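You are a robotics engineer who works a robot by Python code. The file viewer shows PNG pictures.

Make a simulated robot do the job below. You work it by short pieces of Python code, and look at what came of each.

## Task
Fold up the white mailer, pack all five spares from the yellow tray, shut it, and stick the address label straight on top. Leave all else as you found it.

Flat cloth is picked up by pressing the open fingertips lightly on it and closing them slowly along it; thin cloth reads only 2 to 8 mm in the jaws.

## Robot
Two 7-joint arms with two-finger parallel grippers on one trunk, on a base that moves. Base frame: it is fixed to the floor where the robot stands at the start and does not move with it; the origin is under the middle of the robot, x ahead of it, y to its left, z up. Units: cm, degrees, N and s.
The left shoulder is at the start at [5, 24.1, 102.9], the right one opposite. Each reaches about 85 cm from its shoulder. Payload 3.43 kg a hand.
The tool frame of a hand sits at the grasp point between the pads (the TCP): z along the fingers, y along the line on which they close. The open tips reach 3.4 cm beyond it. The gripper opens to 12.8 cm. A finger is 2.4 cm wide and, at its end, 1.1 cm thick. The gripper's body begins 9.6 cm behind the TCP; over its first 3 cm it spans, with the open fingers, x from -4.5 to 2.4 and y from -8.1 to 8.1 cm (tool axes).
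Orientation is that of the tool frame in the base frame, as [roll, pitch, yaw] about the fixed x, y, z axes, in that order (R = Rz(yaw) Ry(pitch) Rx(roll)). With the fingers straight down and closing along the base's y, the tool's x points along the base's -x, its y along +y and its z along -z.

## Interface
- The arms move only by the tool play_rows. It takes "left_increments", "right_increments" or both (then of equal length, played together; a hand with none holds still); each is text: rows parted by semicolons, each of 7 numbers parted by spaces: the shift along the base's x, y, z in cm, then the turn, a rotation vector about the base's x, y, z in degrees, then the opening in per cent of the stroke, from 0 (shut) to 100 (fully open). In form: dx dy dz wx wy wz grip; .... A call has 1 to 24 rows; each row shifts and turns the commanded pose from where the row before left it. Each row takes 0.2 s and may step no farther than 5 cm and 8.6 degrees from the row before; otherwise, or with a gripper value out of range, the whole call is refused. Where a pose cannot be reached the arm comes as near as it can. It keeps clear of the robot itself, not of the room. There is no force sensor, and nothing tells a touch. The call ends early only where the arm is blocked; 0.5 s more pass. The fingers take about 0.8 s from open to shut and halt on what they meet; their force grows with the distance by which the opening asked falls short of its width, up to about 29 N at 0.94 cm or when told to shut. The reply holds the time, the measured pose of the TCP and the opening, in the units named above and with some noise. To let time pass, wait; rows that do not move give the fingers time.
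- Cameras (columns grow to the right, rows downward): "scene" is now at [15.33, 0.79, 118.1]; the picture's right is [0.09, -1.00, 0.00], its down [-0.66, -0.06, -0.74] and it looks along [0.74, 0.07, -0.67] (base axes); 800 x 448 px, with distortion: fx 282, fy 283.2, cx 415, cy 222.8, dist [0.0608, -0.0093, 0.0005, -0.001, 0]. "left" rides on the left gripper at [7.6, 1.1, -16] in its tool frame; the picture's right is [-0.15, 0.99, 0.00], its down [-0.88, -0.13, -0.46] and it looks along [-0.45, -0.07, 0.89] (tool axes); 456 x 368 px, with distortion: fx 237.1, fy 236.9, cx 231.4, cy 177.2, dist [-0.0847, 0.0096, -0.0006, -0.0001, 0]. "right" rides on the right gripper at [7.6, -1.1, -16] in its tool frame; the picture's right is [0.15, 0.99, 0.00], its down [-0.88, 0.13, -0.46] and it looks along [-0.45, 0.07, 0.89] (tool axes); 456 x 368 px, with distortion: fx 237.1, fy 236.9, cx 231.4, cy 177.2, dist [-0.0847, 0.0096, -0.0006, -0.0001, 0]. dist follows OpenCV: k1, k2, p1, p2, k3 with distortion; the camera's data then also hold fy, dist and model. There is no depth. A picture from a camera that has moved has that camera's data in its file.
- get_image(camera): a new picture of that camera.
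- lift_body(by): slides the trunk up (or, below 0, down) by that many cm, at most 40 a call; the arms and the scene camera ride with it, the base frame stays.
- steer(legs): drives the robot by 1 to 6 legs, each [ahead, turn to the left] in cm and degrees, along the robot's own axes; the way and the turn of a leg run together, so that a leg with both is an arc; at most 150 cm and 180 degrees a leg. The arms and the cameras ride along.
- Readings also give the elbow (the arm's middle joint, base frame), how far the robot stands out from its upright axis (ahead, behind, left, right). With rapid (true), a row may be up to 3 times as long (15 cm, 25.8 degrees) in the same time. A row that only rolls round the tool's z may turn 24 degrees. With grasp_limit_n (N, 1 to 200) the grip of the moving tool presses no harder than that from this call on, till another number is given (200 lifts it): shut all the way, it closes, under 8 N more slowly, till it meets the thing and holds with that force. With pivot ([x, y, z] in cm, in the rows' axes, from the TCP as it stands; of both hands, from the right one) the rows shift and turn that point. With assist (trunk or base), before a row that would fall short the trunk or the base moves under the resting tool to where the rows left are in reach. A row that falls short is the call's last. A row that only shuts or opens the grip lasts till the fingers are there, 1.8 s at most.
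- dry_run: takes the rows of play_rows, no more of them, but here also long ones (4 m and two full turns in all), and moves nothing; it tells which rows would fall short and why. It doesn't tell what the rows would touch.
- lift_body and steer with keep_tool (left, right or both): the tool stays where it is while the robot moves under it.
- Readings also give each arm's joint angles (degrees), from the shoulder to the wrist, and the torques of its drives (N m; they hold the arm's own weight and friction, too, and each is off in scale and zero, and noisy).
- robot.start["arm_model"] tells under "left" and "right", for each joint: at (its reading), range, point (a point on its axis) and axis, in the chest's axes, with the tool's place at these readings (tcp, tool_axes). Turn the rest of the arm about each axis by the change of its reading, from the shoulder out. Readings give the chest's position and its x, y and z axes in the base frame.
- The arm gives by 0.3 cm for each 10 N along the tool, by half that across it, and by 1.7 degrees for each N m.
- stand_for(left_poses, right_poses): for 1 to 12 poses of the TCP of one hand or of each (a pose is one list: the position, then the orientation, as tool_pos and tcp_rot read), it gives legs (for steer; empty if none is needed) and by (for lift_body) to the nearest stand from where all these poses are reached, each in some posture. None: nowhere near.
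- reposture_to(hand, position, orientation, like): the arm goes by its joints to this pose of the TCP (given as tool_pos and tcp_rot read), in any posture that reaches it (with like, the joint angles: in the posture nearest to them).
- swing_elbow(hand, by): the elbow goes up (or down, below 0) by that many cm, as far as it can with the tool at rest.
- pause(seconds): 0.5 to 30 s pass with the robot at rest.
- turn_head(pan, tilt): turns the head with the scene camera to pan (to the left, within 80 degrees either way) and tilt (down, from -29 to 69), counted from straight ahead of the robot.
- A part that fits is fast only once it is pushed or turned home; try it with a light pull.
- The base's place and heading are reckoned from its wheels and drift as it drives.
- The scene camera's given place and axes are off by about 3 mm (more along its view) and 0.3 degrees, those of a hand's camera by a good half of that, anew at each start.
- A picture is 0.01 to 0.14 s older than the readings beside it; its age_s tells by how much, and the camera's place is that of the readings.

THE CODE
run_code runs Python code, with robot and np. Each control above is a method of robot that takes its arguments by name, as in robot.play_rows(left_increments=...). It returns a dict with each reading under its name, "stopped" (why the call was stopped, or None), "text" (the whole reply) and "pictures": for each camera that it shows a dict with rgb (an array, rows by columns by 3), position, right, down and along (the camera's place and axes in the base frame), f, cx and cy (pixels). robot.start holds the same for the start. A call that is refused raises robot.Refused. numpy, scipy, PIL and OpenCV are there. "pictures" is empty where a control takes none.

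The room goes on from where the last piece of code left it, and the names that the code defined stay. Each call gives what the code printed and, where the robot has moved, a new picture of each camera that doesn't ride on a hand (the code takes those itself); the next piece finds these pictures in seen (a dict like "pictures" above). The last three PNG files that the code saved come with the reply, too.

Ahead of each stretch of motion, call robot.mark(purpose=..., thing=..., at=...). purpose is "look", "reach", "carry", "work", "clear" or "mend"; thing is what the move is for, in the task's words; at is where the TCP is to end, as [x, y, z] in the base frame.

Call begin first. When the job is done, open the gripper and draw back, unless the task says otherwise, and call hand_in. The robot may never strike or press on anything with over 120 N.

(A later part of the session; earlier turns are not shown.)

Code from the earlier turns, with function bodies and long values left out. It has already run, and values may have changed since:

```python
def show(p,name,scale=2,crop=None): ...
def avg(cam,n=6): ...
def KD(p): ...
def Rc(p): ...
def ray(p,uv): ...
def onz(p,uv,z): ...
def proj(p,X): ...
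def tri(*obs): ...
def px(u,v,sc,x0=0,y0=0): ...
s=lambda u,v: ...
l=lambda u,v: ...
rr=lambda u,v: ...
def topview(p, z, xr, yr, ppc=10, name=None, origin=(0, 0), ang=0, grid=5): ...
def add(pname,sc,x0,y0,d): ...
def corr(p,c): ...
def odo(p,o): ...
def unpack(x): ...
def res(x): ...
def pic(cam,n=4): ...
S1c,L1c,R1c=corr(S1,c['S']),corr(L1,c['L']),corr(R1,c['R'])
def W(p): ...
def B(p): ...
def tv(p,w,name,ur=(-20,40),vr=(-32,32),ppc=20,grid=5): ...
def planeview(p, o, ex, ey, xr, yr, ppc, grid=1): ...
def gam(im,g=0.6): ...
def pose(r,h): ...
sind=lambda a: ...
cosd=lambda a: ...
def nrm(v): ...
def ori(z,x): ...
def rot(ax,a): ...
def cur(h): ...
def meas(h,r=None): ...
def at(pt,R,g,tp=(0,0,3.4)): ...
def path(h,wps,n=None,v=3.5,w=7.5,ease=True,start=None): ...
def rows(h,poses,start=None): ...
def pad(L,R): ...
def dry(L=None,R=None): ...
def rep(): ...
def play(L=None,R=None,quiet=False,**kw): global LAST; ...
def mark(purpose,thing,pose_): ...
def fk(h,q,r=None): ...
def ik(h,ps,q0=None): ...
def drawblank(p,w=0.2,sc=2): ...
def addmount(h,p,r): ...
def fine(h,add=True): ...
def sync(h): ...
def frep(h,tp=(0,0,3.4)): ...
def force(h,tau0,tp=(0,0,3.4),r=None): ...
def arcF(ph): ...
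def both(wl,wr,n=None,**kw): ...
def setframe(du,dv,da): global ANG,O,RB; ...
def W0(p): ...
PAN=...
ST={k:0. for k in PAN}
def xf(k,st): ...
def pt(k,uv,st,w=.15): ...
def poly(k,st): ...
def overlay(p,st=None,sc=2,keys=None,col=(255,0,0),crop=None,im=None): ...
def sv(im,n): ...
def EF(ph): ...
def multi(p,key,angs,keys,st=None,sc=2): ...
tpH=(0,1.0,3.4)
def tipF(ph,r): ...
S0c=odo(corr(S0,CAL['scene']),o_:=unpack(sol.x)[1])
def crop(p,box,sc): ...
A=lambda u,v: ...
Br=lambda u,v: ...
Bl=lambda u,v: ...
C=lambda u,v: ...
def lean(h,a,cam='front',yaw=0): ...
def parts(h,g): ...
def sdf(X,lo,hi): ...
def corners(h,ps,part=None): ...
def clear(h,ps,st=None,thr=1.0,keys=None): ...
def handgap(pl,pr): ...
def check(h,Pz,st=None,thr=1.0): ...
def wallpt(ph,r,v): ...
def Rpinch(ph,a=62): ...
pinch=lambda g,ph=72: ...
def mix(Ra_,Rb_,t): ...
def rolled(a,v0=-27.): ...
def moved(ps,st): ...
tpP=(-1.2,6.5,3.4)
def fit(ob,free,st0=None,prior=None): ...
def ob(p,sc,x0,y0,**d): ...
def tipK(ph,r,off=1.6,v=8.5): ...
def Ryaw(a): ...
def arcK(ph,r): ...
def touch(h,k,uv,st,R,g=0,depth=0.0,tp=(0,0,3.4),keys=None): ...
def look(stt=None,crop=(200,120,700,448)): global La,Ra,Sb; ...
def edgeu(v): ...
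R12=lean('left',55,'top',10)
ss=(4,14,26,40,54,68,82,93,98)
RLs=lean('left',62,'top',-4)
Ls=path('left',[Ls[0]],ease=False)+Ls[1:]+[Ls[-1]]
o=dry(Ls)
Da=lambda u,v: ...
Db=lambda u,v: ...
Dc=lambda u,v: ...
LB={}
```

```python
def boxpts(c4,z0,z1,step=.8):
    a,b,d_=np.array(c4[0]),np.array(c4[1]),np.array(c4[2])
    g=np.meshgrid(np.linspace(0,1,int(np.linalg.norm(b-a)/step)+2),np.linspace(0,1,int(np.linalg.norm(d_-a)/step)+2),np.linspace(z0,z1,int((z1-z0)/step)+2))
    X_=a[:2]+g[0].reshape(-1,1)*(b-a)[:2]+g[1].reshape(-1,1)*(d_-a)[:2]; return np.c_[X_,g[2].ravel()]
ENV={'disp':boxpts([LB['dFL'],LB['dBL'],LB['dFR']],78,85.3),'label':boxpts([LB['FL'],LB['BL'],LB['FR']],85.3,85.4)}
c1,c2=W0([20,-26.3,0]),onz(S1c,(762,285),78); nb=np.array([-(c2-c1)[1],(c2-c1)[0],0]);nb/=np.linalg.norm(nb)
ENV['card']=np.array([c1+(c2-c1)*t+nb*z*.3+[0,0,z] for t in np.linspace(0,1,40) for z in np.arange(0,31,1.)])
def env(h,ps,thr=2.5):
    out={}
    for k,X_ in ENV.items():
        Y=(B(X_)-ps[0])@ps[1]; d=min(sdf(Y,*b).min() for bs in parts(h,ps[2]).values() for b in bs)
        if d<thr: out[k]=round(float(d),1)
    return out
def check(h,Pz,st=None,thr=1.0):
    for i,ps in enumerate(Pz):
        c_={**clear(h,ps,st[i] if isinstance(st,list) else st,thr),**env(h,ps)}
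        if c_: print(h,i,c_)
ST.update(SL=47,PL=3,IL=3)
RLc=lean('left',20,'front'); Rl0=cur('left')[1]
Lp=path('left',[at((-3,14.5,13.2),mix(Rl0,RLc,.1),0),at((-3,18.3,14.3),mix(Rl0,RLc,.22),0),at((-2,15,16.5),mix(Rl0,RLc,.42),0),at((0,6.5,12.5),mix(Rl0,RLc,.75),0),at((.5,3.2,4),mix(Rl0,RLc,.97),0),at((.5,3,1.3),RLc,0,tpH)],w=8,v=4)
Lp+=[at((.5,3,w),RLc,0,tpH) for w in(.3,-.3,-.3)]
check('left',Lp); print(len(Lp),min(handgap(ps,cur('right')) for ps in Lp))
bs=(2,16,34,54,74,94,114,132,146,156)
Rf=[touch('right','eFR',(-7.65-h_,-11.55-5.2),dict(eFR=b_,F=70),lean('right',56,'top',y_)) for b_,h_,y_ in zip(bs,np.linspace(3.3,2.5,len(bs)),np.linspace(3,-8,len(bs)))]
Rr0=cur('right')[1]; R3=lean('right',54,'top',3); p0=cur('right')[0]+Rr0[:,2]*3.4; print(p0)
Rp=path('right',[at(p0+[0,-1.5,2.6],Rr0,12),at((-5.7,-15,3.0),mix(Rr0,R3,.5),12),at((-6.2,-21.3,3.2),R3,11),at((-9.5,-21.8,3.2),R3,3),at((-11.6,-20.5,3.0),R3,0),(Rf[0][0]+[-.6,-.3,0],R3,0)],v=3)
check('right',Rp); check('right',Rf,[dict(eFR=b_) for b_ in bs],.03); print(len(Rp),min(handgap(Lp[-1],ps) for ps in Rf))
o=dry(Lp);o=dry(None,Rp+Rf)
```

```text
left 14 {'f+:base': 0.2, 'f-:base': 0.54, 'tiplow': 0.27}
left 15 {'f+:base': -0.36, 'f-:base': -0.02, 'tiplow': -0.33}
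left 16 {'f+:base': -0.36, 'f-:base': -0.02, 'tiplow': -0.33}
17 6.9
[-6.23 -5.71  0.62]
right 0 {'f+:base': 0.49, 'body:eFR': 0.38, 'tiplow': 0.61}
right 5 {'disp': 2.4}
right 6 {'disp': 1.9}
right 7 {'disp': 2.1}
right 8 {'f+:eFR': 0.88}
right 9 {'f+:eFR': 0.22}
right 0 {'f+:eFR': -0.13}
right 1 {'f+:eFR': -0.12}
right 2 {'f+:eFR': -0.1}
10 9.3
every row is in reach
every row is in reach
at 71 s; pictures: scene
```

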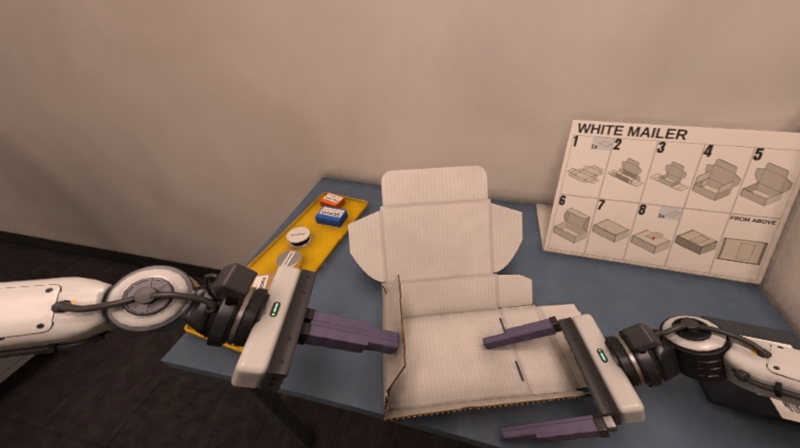

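```python
mark('reach','white mailer (hold the floor with the left hand)',Lp[-1])
play(Lp,None,quiet=True); frep('left',tpH)
Rp=path('right',[at(p0+[0,-1.5,2.6],Rr0,12),at((-5.7,-15,3.4),mix(Rr0,R3,.6),12),at((-6.2,-21.2,3.9),R3,11),at((-9.5,-21.5,3.9),R3,3),at((-11.6,-20.2,3.5),R3,0),(Rf[0][0]+[-.7,-.3,0],R3,0)],v=3)
mark('reach','white mailer (right front ear)',Rp[-1])
play(None,Rp,quiet=True); frep('right')
look()
```

```text
left pt [0.35 2.6  0.03] err [-0.15 -0.4   0.33] roterr [-0.02 -0.07 -0.19] w 0.0 tau [8.14, -0.29, 3.04, -0.95, -0.6, -0.13]
right pt [-10.73 -17.47   2.57] err [ 0.43 -0.28  0.05] roterr [-0.11 -0.04  0.12] w 0.0 tau [6.06, 3.25, 5.37, 0.95, 0.66, 0.29]
at 77 s; pictures: scene, s.png, l.png
```

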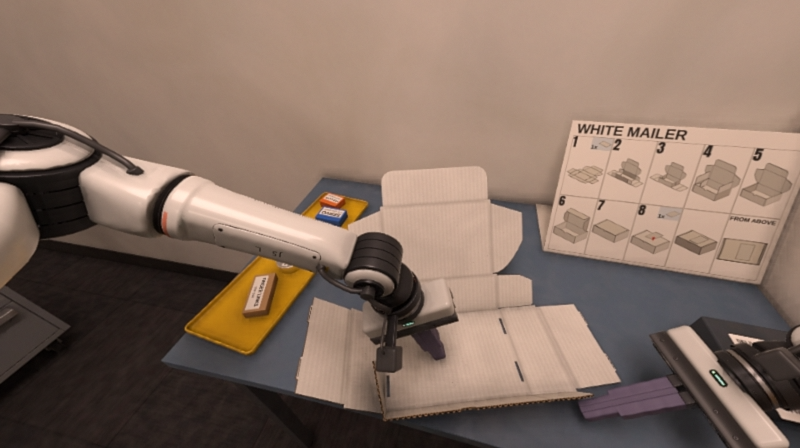

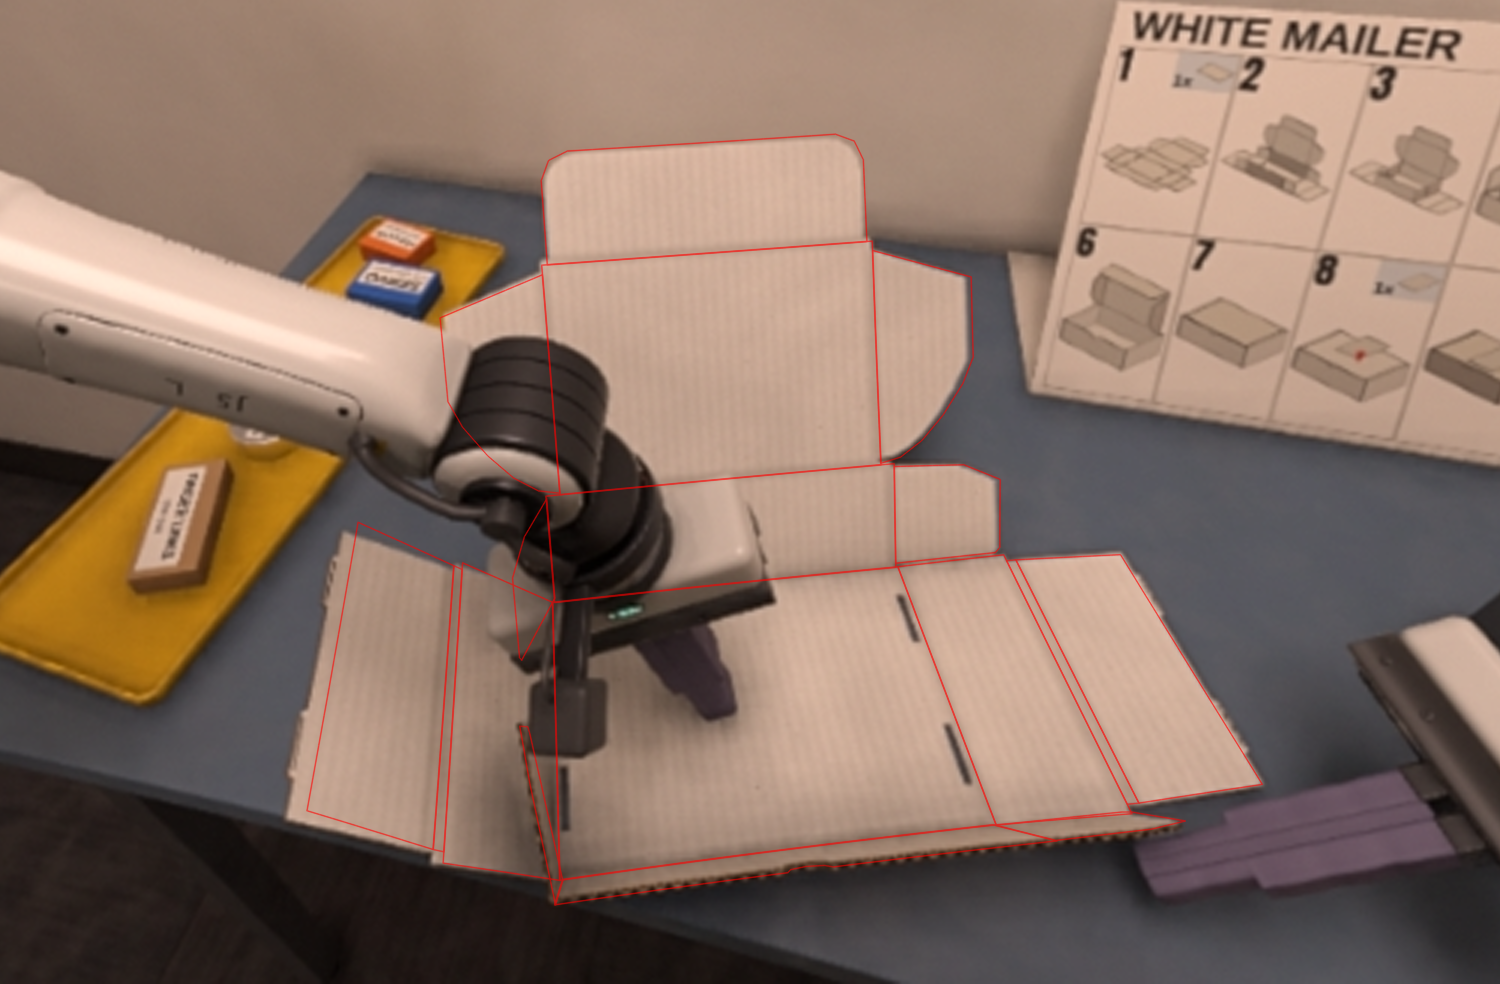

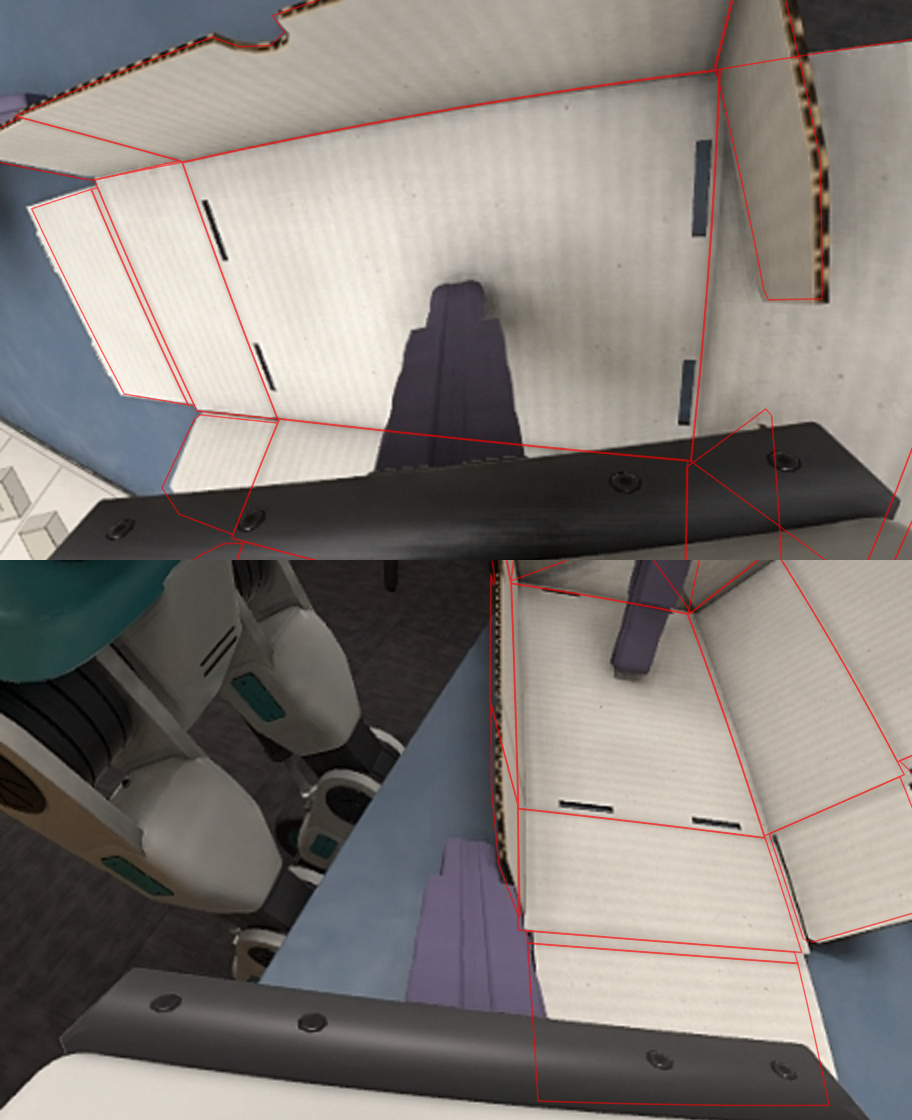

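```python
ST.update(SL=43,PL=2,IL=2,F=68.5)
bs=(2,16,34,54,74,94,114,132,148,160)
Rf=[touch('right','eFR',(-7.65-h_,-11.55-5.2),dict(eFR=b_,F=70),lean('right',56,'top',y_)) for b_,h_,y_ in zip(bs,np.linspace(3.3,2.5,len(bs)),np.linspace(3,-8,len(bs)))]
Rk_=[touch('right','eKR',(7.65+h_,-11.55-5.2),dict(eKR=b_,K=60),lean('right',56,'top',y_)) for b_,h_,y_ in zip(bs,np.linspace(3.5,2.4,len(bs)),np.linspace(1,12,len(bs)))]
R0_=lean('right',55,'top',0)
Rm=[Rf[-1],Rf[7],Rf[6],Rf[5]]
Rm+=path('right',[at((-3.0,-15.5,4.6),lean('right',56,'top',-2),0),at((2.5,-19.5,4.0),R0_,0),at((8.5,-21.0,3.0),R0_,0),at((12.2,-19.3,2.4),R0_,0),(Rk_[0][0]+[.5,0,0],Rk_[0][1],0)],start=Rm[-1],v=3.2,ease=False)
check('right',Rm[4:],dict(eFR=80),.8); check('right',Rk_,[dict(eKR=b_,eFR=80) for b_ in bs],.03); print(clear('right',Rk_[-1],dict(eKR=160,eFR=80),1.5),handgap(cur('left'),Rk_[-1]))
print(Rk_[0][0]+Rk_[0][1][:,2]*3.4)
Lh=[at((.5,3,-.55),RLc,0,tpH)]
o=dry(Lh,Rf+Rm+Rk_); assert 'every row' in o['text']
mark('work','white mailer (fold in the right front ear)',Rf[-1])
play(Lh,Rf+Rm[:4],quiet=True)
mark('work','white mailer (fold in the right back ear)',Rk_[-1])
play(None,Rm[4:]+Rk_+[Rk_[-1]],quiet=True)
look(dict(eFR=80,eKR=156))
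```

```text
right 7 {'f-:eKR': 0.09}
right 0 {'f-:eKR': -0.07}
right 1 {'f-:eKR': -0.09}
right 5 {'f-:eKR': 0.03}
{'f+:K': 1.48, 'f+:eKR': 0.11, 'f-:eKR': 0.86} 9.0
[ 11.39 -16.83   2.  ]
every row is in reach
at 84 s; pictures: scene, s.png, l.png
```

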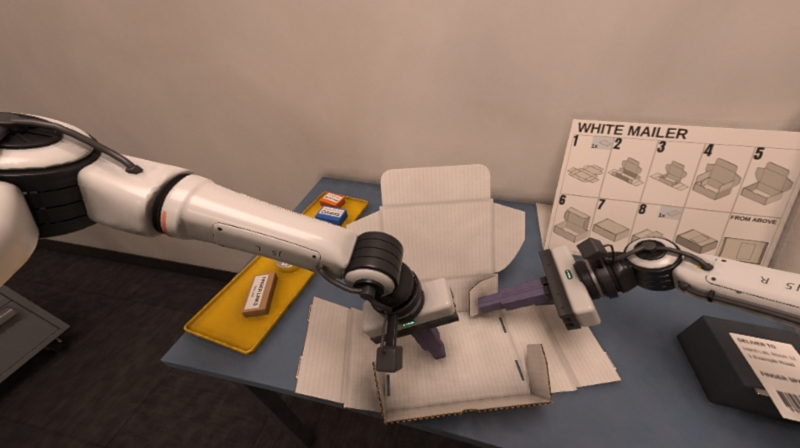

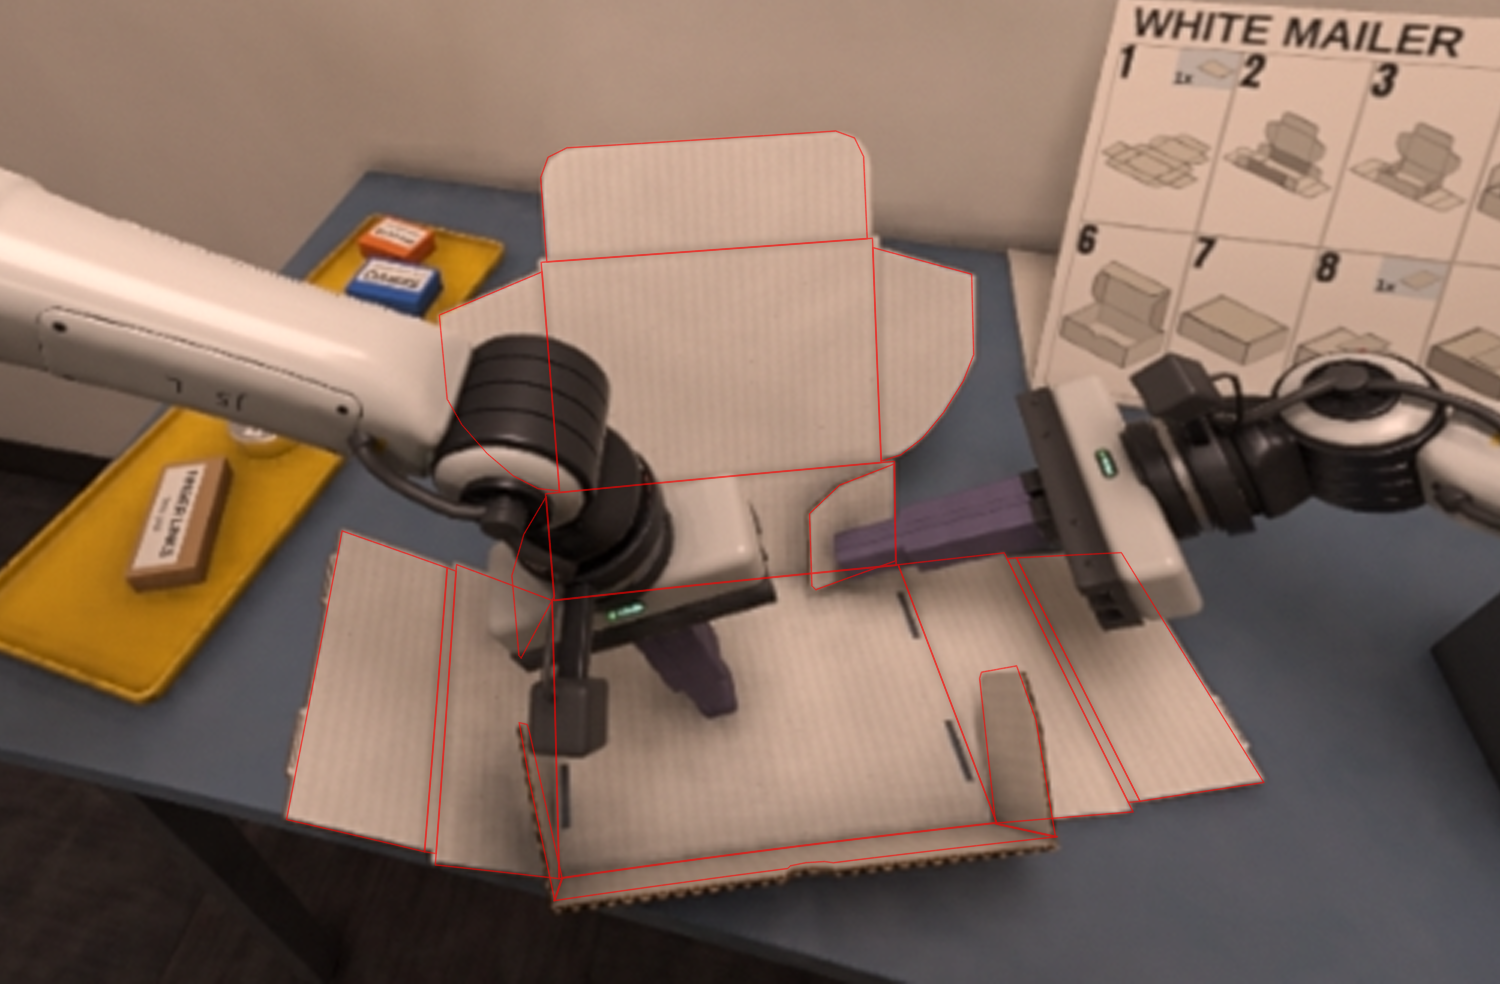

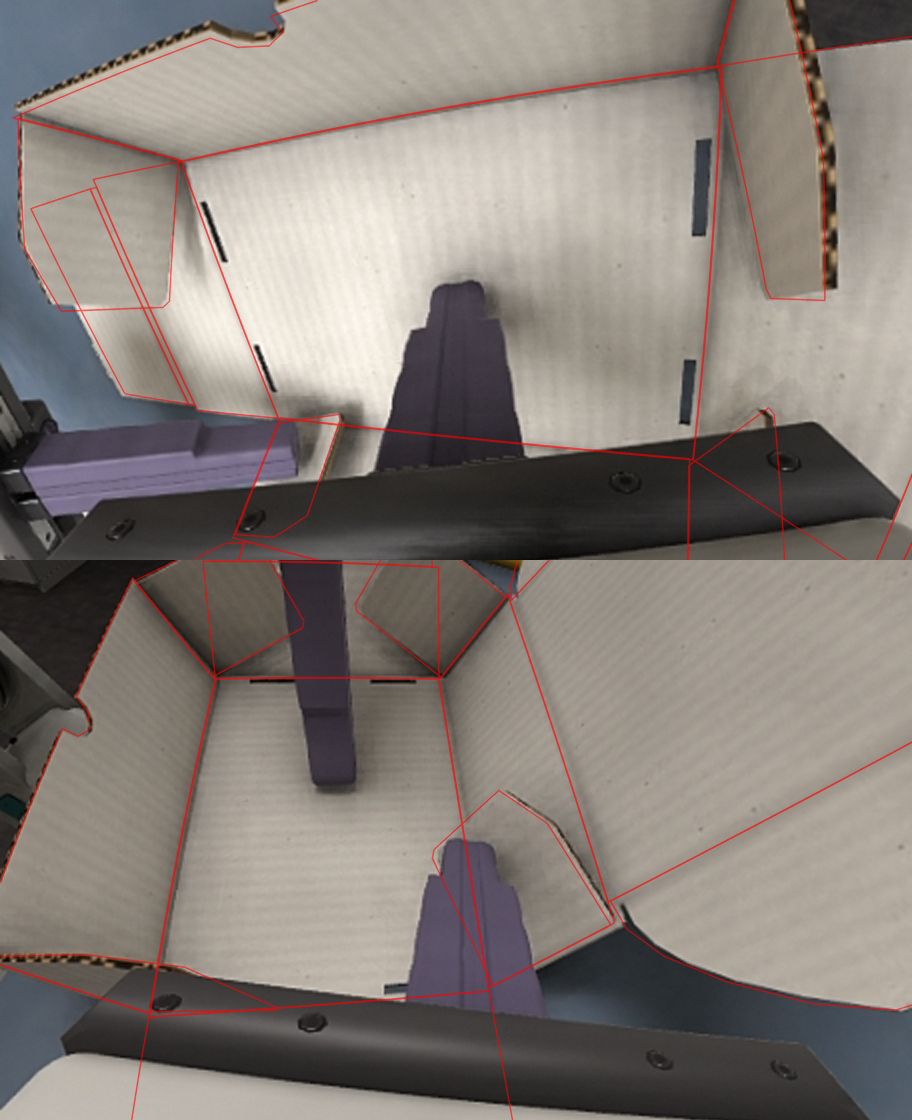

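```python
ST.update(F=66,K=59,eFR=80,eKR=79)
def earpress(F,K,pre,a=76,st=None,side='R'):
    h='right' if side=='R' else 'left'; sg=-1 if side=='R' else 1
    st={**ST,**(st or {}),'F':F,'K':K}
    Af=pt('eF'+side,(-14.45,sg*16.3),st,.075); Ak=pt('eK'+side,(14.5,sg*16.3),st,.075)
    d_=Ak-Af; R=rot((0,1,0),-np.degrees(np.arctan2(d_[2],d_[0])))@lean(h,a,'top')
    return at((Af+Ak)/2-[0,0,pre],R,np.hypot(d_[0],d_[2])-.8,(-1.2,0,0))
D0=earpress(66,59,-1.2)
Rq=[Rk_[7],Rk_[6],Rk_[5]]
Rq+=path('right',[at((2.2,-15.0,6.5),lean('right',60,'top',4),0),at((1,-14.5,10.5),lean('right',68,'top',1),8),(D0[0]+[0,-1,.4],D0[1],D0[2]),D0],start=Rq[-1],v=2.5,w=6)
Rq+=[D0]
check('right',Rq[3:],None,.9); print(D0[0],D0[2],len(Rq))
ts=np.linspace(0,1,11)
Dp=[earpress(66+24*t,59+31*t,.2+.2*t) for t in ts]
for t,ps in zip(ts,Dp): print(ps[0],round(ps[2],2),clear('right',ps,dict(F=66+24*t,K=59+31*t),1.2),env('right',ps,3))
o=dry(None,Rq+Dp); assert 'every row' in o['text']
mark('reach','white mailer (tops of the right ears)',D0)
play(None,Rq,quiet=True); frep('right',(-1.2,0,0))
look()
```

```text
right 0 {'f+:eKR': -0.04, 'f-:eKR': -0.38}
right 4 {'f+:eKR': 0.88}
[  0.51 -12.17  10.67] 12.539087941728365 11
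[  0.51 -12.17   9.27] 12.54 {'f-:eFR': -0.28, 'f+:eKR': -0.26} {}
[  0.45 -12.17   9.2 ] 11.75 {'f-:eFR': -0.3, 'f+:eKR': -0.28} {}
[  0.39 -12.17   9.11] 10.98 {'f-:eFR': -0.32, 'f+:eKR': -0.3} {}
[  0.33 -12.17   9.  ] 10.21 {'f-:eFR': -0.34, 'f+:eKR': -0.32} {}
[  0.28 -12.17   8.87] 9.44 {'f-:eFR': -0.36, 'f+:eKR': -0.34} {}
[  0.22 -12.17   8.72] 8.69 {'f-:eFR': -0.38, 'f+:eKR': -0.36} {}
[  0.17 -12.17   8.55] 7.96 {'f-:eFR': -0.4, 'f+:eKR': -0.38} {}
[  0.12 -12.17   8.37] 7.24 {'f-:eFR': -0.42, 'f+:eKR': -0.39} {}
[  0.08 -12.17   8.16] 6.53 {'f-:eFR': -0.44, 'f+:eKR': -0.41} {}
[  0.03 -12.17   7.94] 5.84 {'f-:eFR': -0.47, 'f+:eKR': -0.44} {}
[ -0.   -12.17   7.71] 5.18 {'f-:eFR': -0.5, 'f+:eKR': -0.48} {}
every row is in reach
right pt [  0.57 -12.54   9.75] err [ 0.05 -0.08  0.24] roterr [ 0.08 -0.21 -0.09] w 12.49 tau [10.67, 2.43, 6.09, 0.88, 0.86, 0.36]
at 87 s; pictures: scene, s.png, l.png
```

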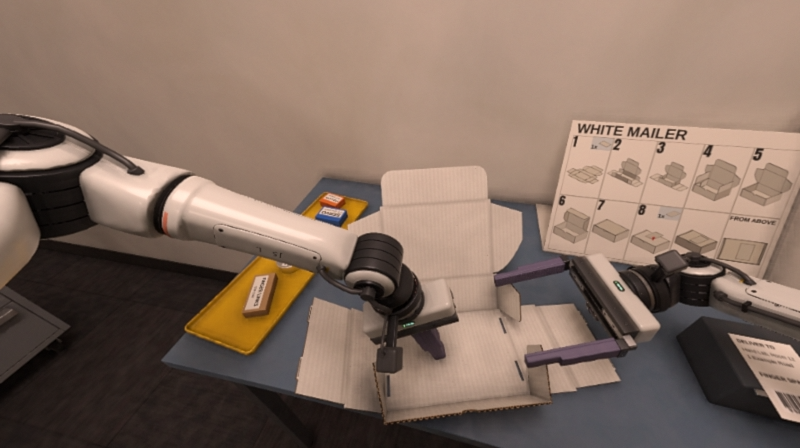

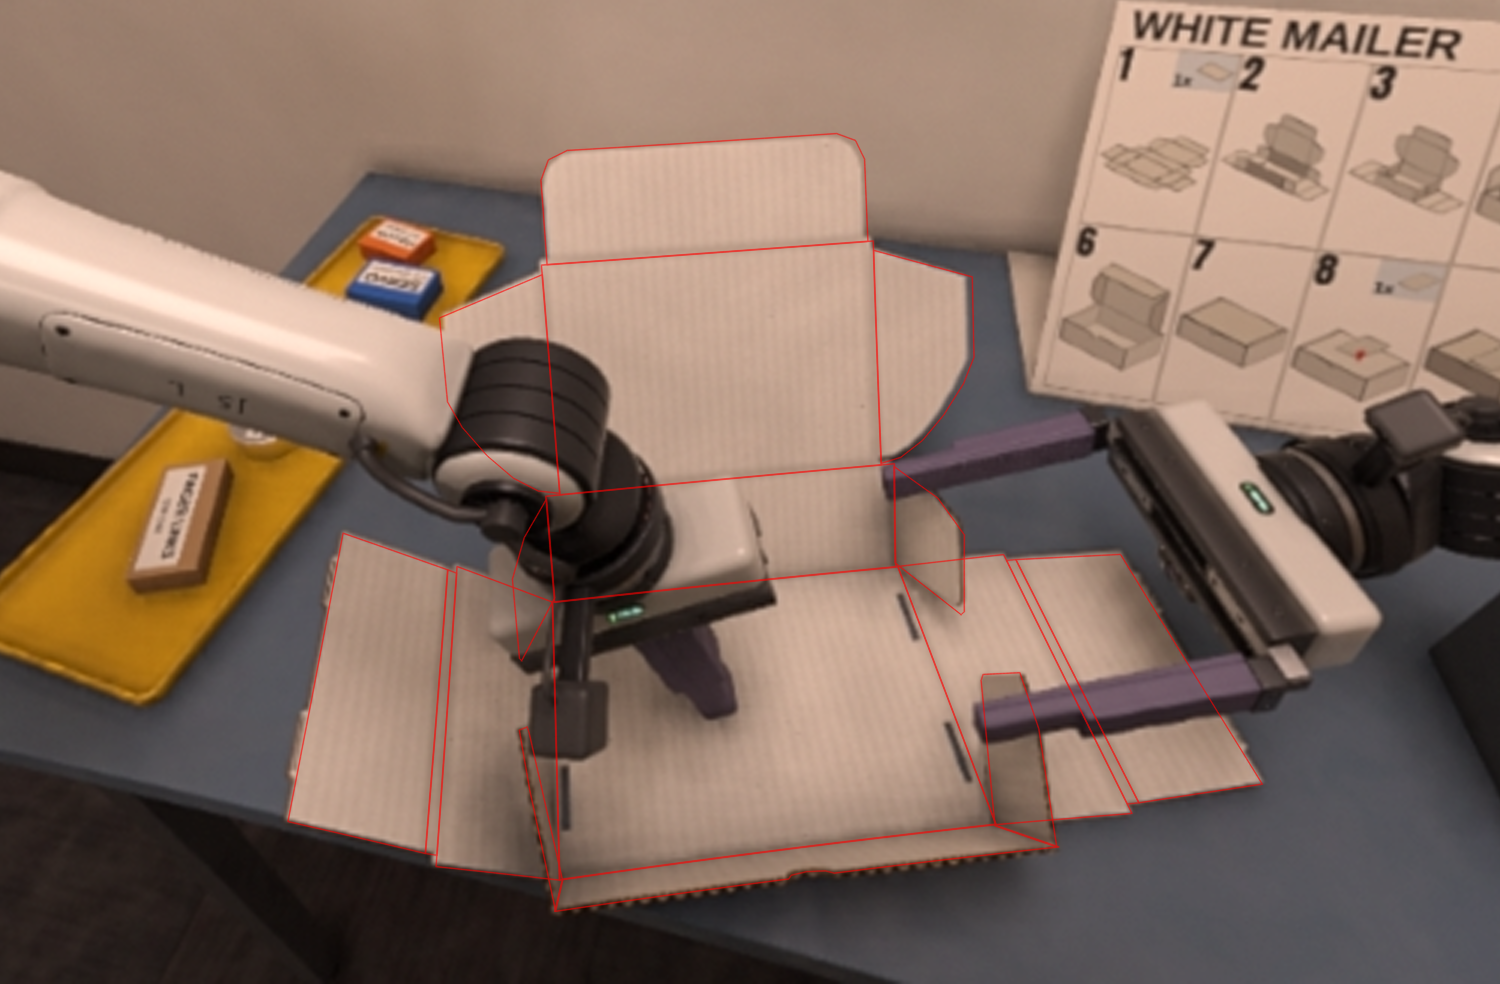

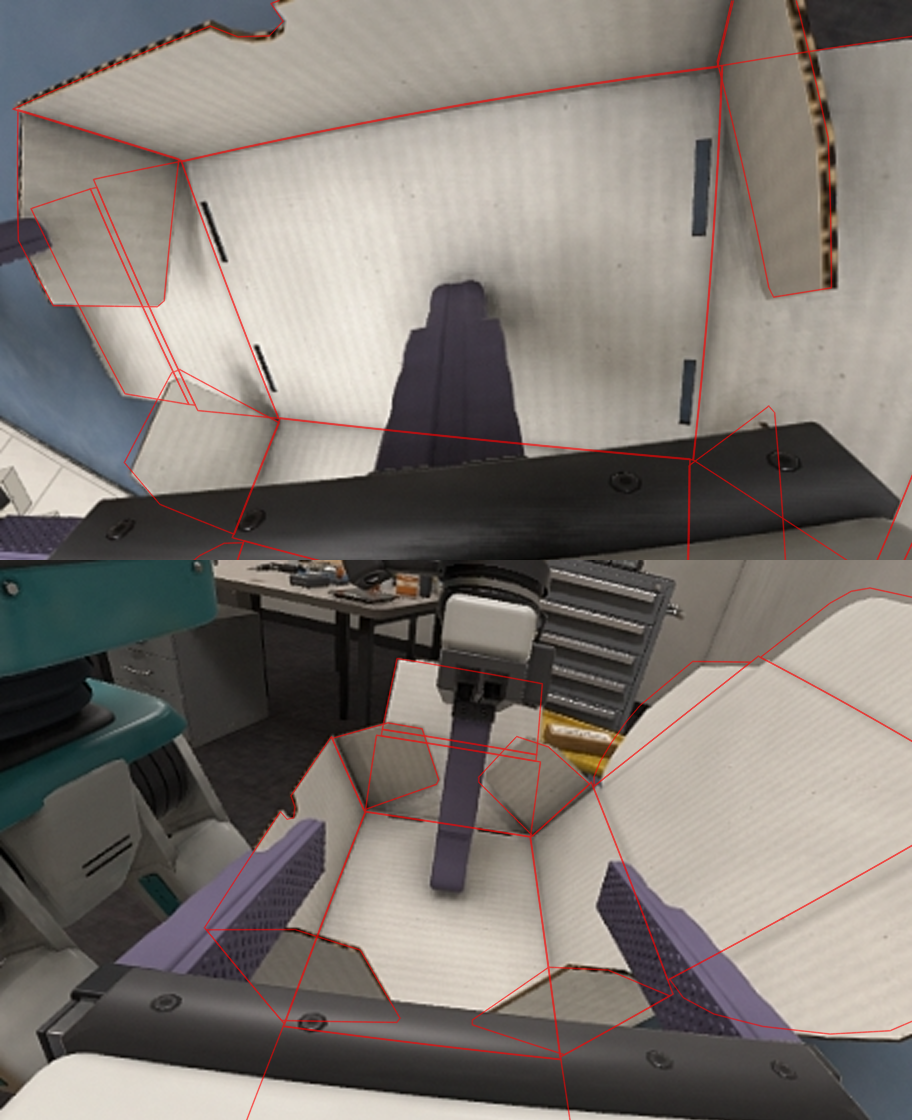

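```python
Dp=[earpress(66+24*t,58.5+31.5*t,.35+.2*t) for t in ts]
gs=[p[2] for p in Dp]; gs=gs[1:]+[gs[-1]]
Dq=[earpress(66,58.5,-.3),Dp[0]]+[(p,R,g) for (p,R,_),g in zip(Dp,gs)]+[Dp[-1]]
Dq[0]=(Dq[0][0],Dq[0][1],D0[2]);Dq[1]=(Dq[1][0],Dq[1][1],D0[2])
mark('work','white mailer (draw the front and back walls upright)',Dq[-1])
play(None,Dq,quiet=True); frep('right',(-1.2,0,0))
look(dict(F=90,K=90,eFL=85,eKL=85))
```

```text
right pt [  0.45 -12.64   7.25] err [ 0.44 -0.18  0.85] roterr [ 0.39 -0.51  0.07] w 5.06 tau [5.08, 2.79, 0.99, -0.37, -1.45, -0.53]
at 90 s; pictures: scene, s.png, l.png
```

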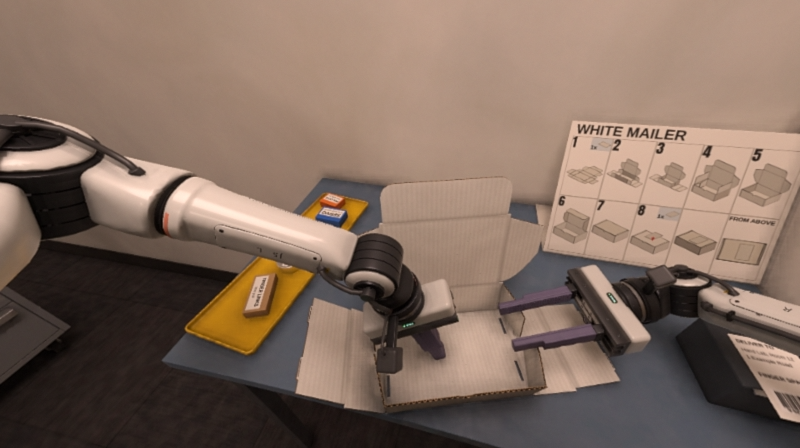

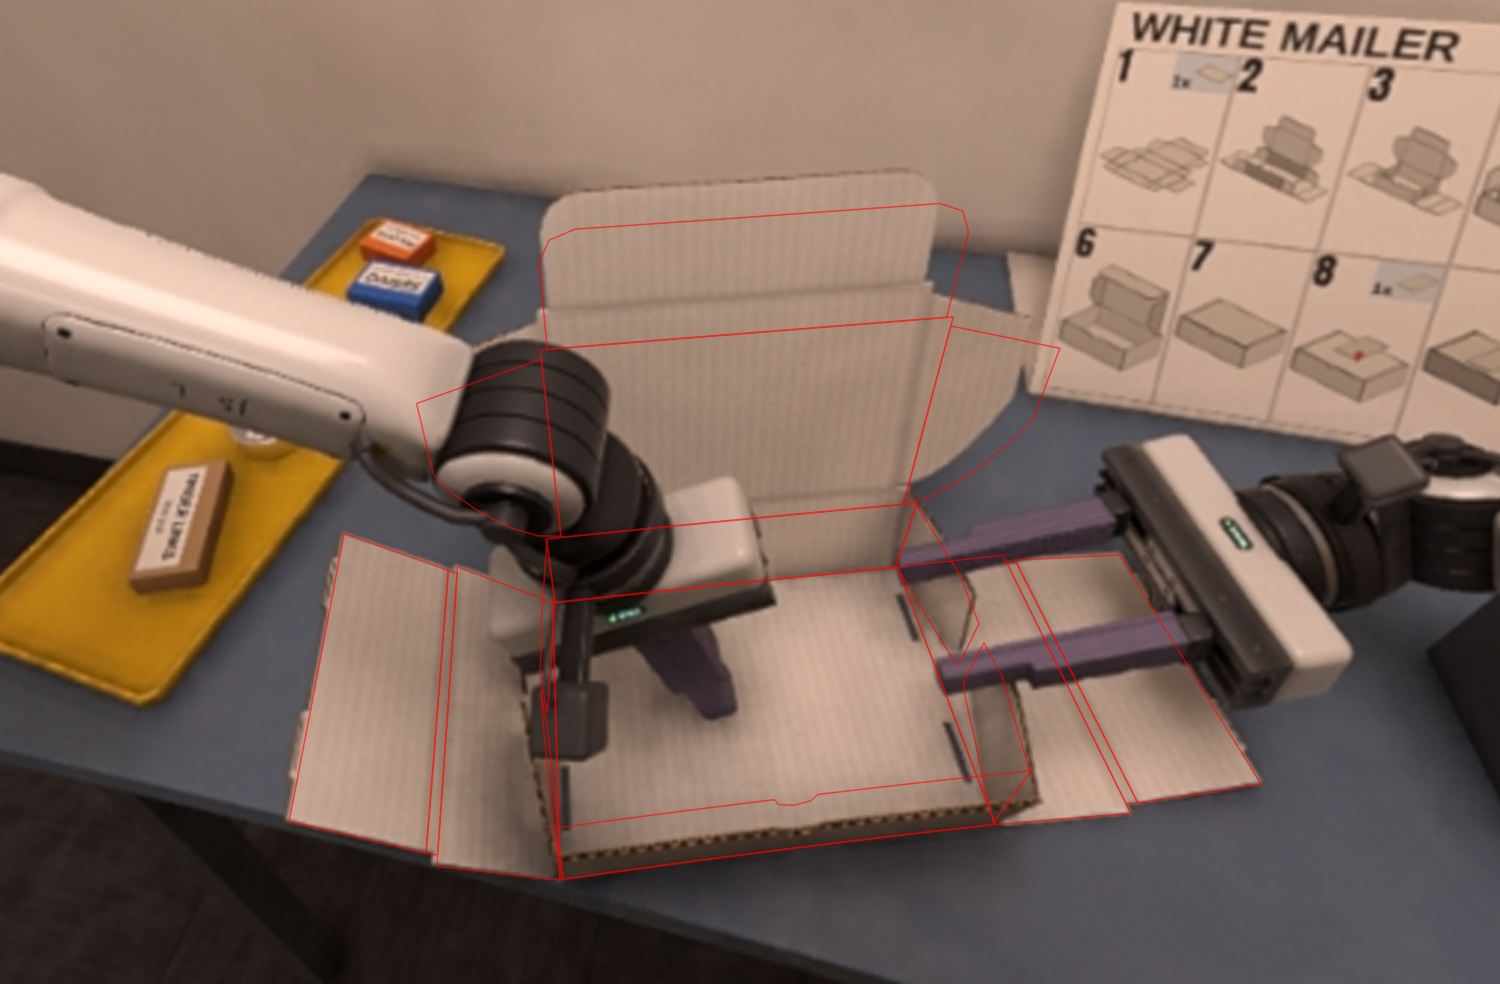

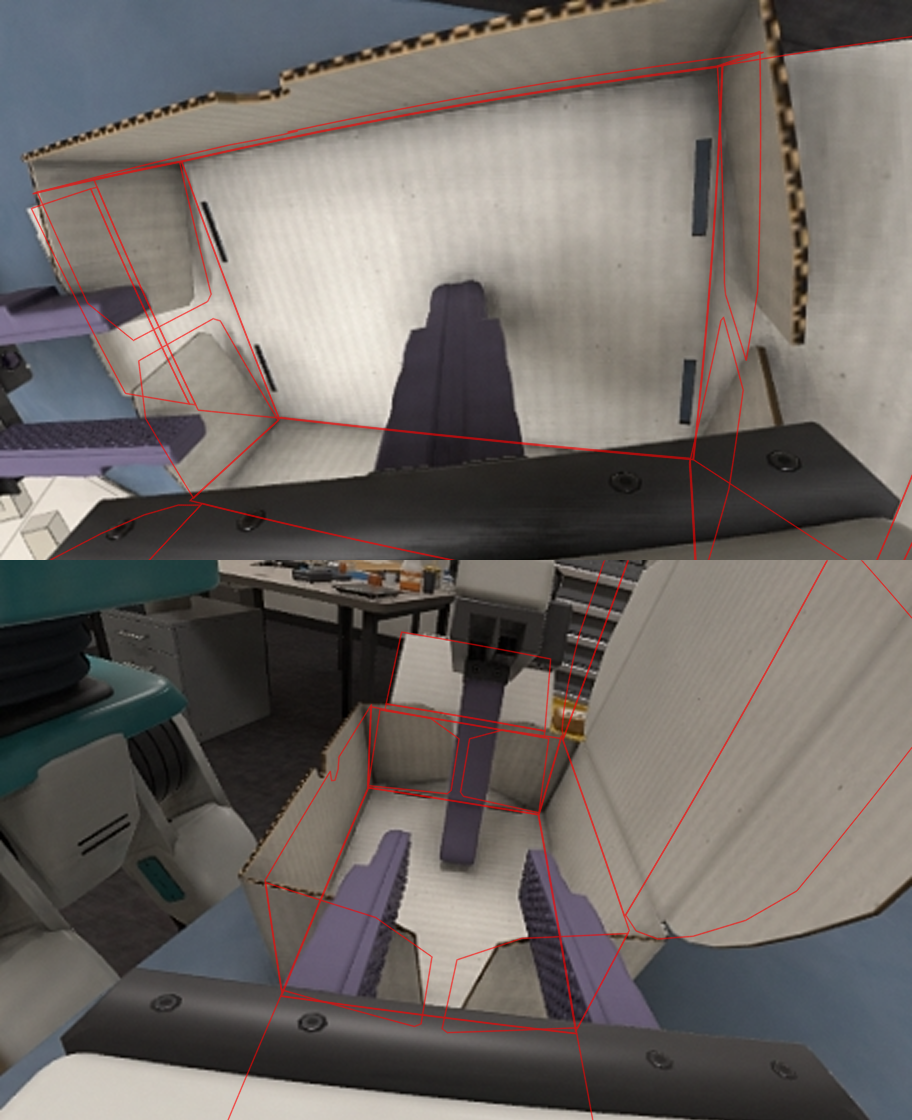

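```python
ST.update(F=82,K=81)
PAN['PL']=('SL',(0,19.17),(1,0),PAN['PL'][3]);PAN['IL']=('PL',(0,19.72),(1,0),PAN['IL'][3])
PAN['PR']=('SR',(0,-19.17),(-1,0),PAN['PR'][3]);PAN['IR']=('PR',(0,-19.72),(-1,0),PAN['IR'][3])
def rollpose(side,gam,h1,d2,S=90,uu=0.,amin=0):
    h='left' if side=='L' else 'right'; sg=1 if side=='L' else -1
    st={**ST,'S'+side:S,'P'+side:gam/2,'I'+side:gam/2}
    P1=pt('S'+side,(uu,sg*(11.7+h1)),st,-.01); P2=pt('I'+side,(uu,sg*(19.72+d2)),st,-.01)
    d_=P1-P2; a=np.degrees(np.arctan2(-d_[2],sg*d_[1])); g=np.hypot(d_[1],d_[2])
    return at((P1+P2)/2,lean(h,a,'front'),g),a,st
for gam,h1,d2 in((25,4.5,5.4),(45,4.5,5.5),(70,4.3,5.5),(90,4,5.6),(110,3.6,5.6),(130,3,5.6),(145,2.6,5.6),(160,2.1,5.6),(175,1.8,5.6)):
    ps,a,st=rollpose('L',gam,h1,d2); print(gam,round(a),round(ps[2],2),ps[0],clear('left',ps,{**st,'K':88,'F':88,'eFL':90,'eKL':90},.8),handgap(ps,cur('right')))
E0,a0,stE=rollpose('L',28,4.5,5.4)
tpU=lambda g:(0,-g/2,3.4)
RL68=lean('left',68,'front')
Lp=path('left',[at((.5,4,5),lean('left',22,'front'),0),at((0,12,13.5),lean('left',35,'front'),0),at((0,22,13.8),lean('left',50,'front'),0),at((0,25.3,10.5),lean('left',60,'front'),0),at((0,23.3,7.6),lean('left',65,'front'),0)],v=4.2)
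check('left',Lp,None,1.0)
Lq=[]
for S,gam,g in((47,6,1.5),(56,9,3),(65,13,4.8),(74,17,6.5),(82,22,8),(88,26,8.8)):
    st={**ST,'SL':S,'PL':gam/2,'IL':gam/2}; P2=pt('IL',(0,19.72+5.2),st,-.01); a=66+(a0-66)*(S-47)/43
    Lq.append(at(P2,lean('left',a,'front'),g,tpU(g))); print(S,P2,clear('left',Lq[-1],st,.8))
Lq+=[E0,E0]
o=dry(Lp+Lq)
```

```text
25 74 8.79 [ 0.   13.89  9.78] {'f+:eFL': 0.16, 'f+:eKL': 0.16, 'f+:SL': 0.01, 'f-:IL': 0.04} 18.8
45 61 8.53 [ 0.   12.73 10.  ] {'f+:eFL': 0.16, 'f+:eKL': 0.16, 'f+:SL': 0.01, 'f-:IL': 0.03} 16.6
70 45 7.91 [ 0.   11.46  9.62] {'f+:eFL': 0.16, 'f+:eKL': 0.18, 'f+:SL': 0.13, 'f-:IL': 0.04} 14.4
90 33 7.3 [ 0.   10.63  8.96] {'f+:eFL': 0.16, 'f+:eKL': 0.16, 'f+:SL': 0.01, 'f-:IL': 0.01} 13.5
110 22 6.35 [ 0.   10.17  8.07] {'f+:eFL': 0.19, 'f+:eKL': 0.17, 'f+:SL': 0.06, 'f-:IL': 0.01} 13.6
130 14 5.14 [ 0.   10.12  7.03] {'f+:eFL': 0.16, 'f+:eKL': 0.16, 'f+:SL': 0.01, 'f-:IL': 0.01} 14.8
145 7 4.01 [ 0.   10.29  6.35] {'f+:eFL': 0.18, 'f+:eKL': 0.17, 'f+:SL': 0.06, 'f+:PL': 0.66, 'f-:IL': 0.01} 15.5
160 5 2.72 [ 0.   10.79  5.73] {'f+:eFL': 0.17, 'f+:eKL': 0.17, 'f+:SL': 0.05, 'f+:PL': 0.52, 'f-:IL': 0.01} 15.7
175 6 1.3 [ 0.   11.51  5.37] {'f+:eFL': 0.16, 'f-:eFL': 0.59, 'f+:eKL': 0.17, 'f-:eKL': 0.57, 'f+:SL': 0.03, 'f-:SL': 0.59, 'f+:PL': 0.59, 'f-:PL': -0.08, 'f-:IL': -0.05} 16.2
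47 [ 0.   20.38 10.08] {'f-:IL': -0.58}
56 [ 0.   18.46 11.45] {'f-:IL': -0.52}
65 [ 0.   16.24 12.47] {'f-:IL': -0.39}
74 [ 0.   13.87 13.05] {'f-:IL': -0.28}
82 [ 0.   11.58 13.14] {'f+:eKL': 0.68, 'f-:IL': -0.07}
88 [ 0.    9.86 12.93] {'f+:eFL': -0.26, 'f+:eKL': -0.11, 'f+:SL': 0.62, 'f-:IL': 0.05}
every row is in reach
at 90 s; pictures: scene
```

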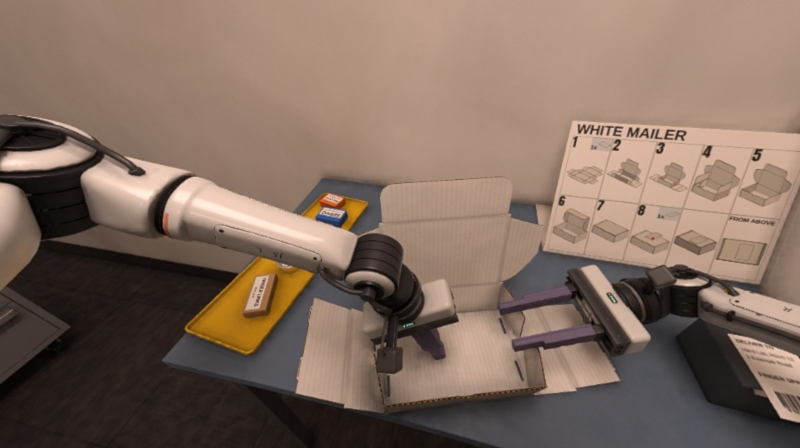

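```python
def lead(Pz,k=1):
    gs=[p[2] for p in Pz]; gs=gs[k:]+[gs[-1]]*k; return [(p,R,g) for (p,R,_),g in zip(Pz,gs)]
mark('reach','white mailer (outside of the left side wall)',Lp[-1])
play(Lp,None,quiet=True)
mark('work','white mailer (left side wall upright)',E0)
play(lead(Lq),None,quiet=True); frep('left');frep('right',(-1.2,0,0))
look({**stE,'eFL':90,'eKL':90})
```

```text
left pt [-0.2  10.29  8.79] err [-0.2 -0.2 -0. ] roterr [ 0.07 -0.38  0.12] w 8.84 tau [4.24, 3.22, 1.46, 5.21, 0.77, -0.28]
right pt [  0.45 -12.66   7.23] err [ 0.44 -0.2   0.84] roterr [ 0.39 -0.47  0.1 ] w 5.05 tau [5.51, 2.22, 1.22, -0.58, -1.43, -0.83]
at 96 s; pictures: scene, s.png, l.png
```

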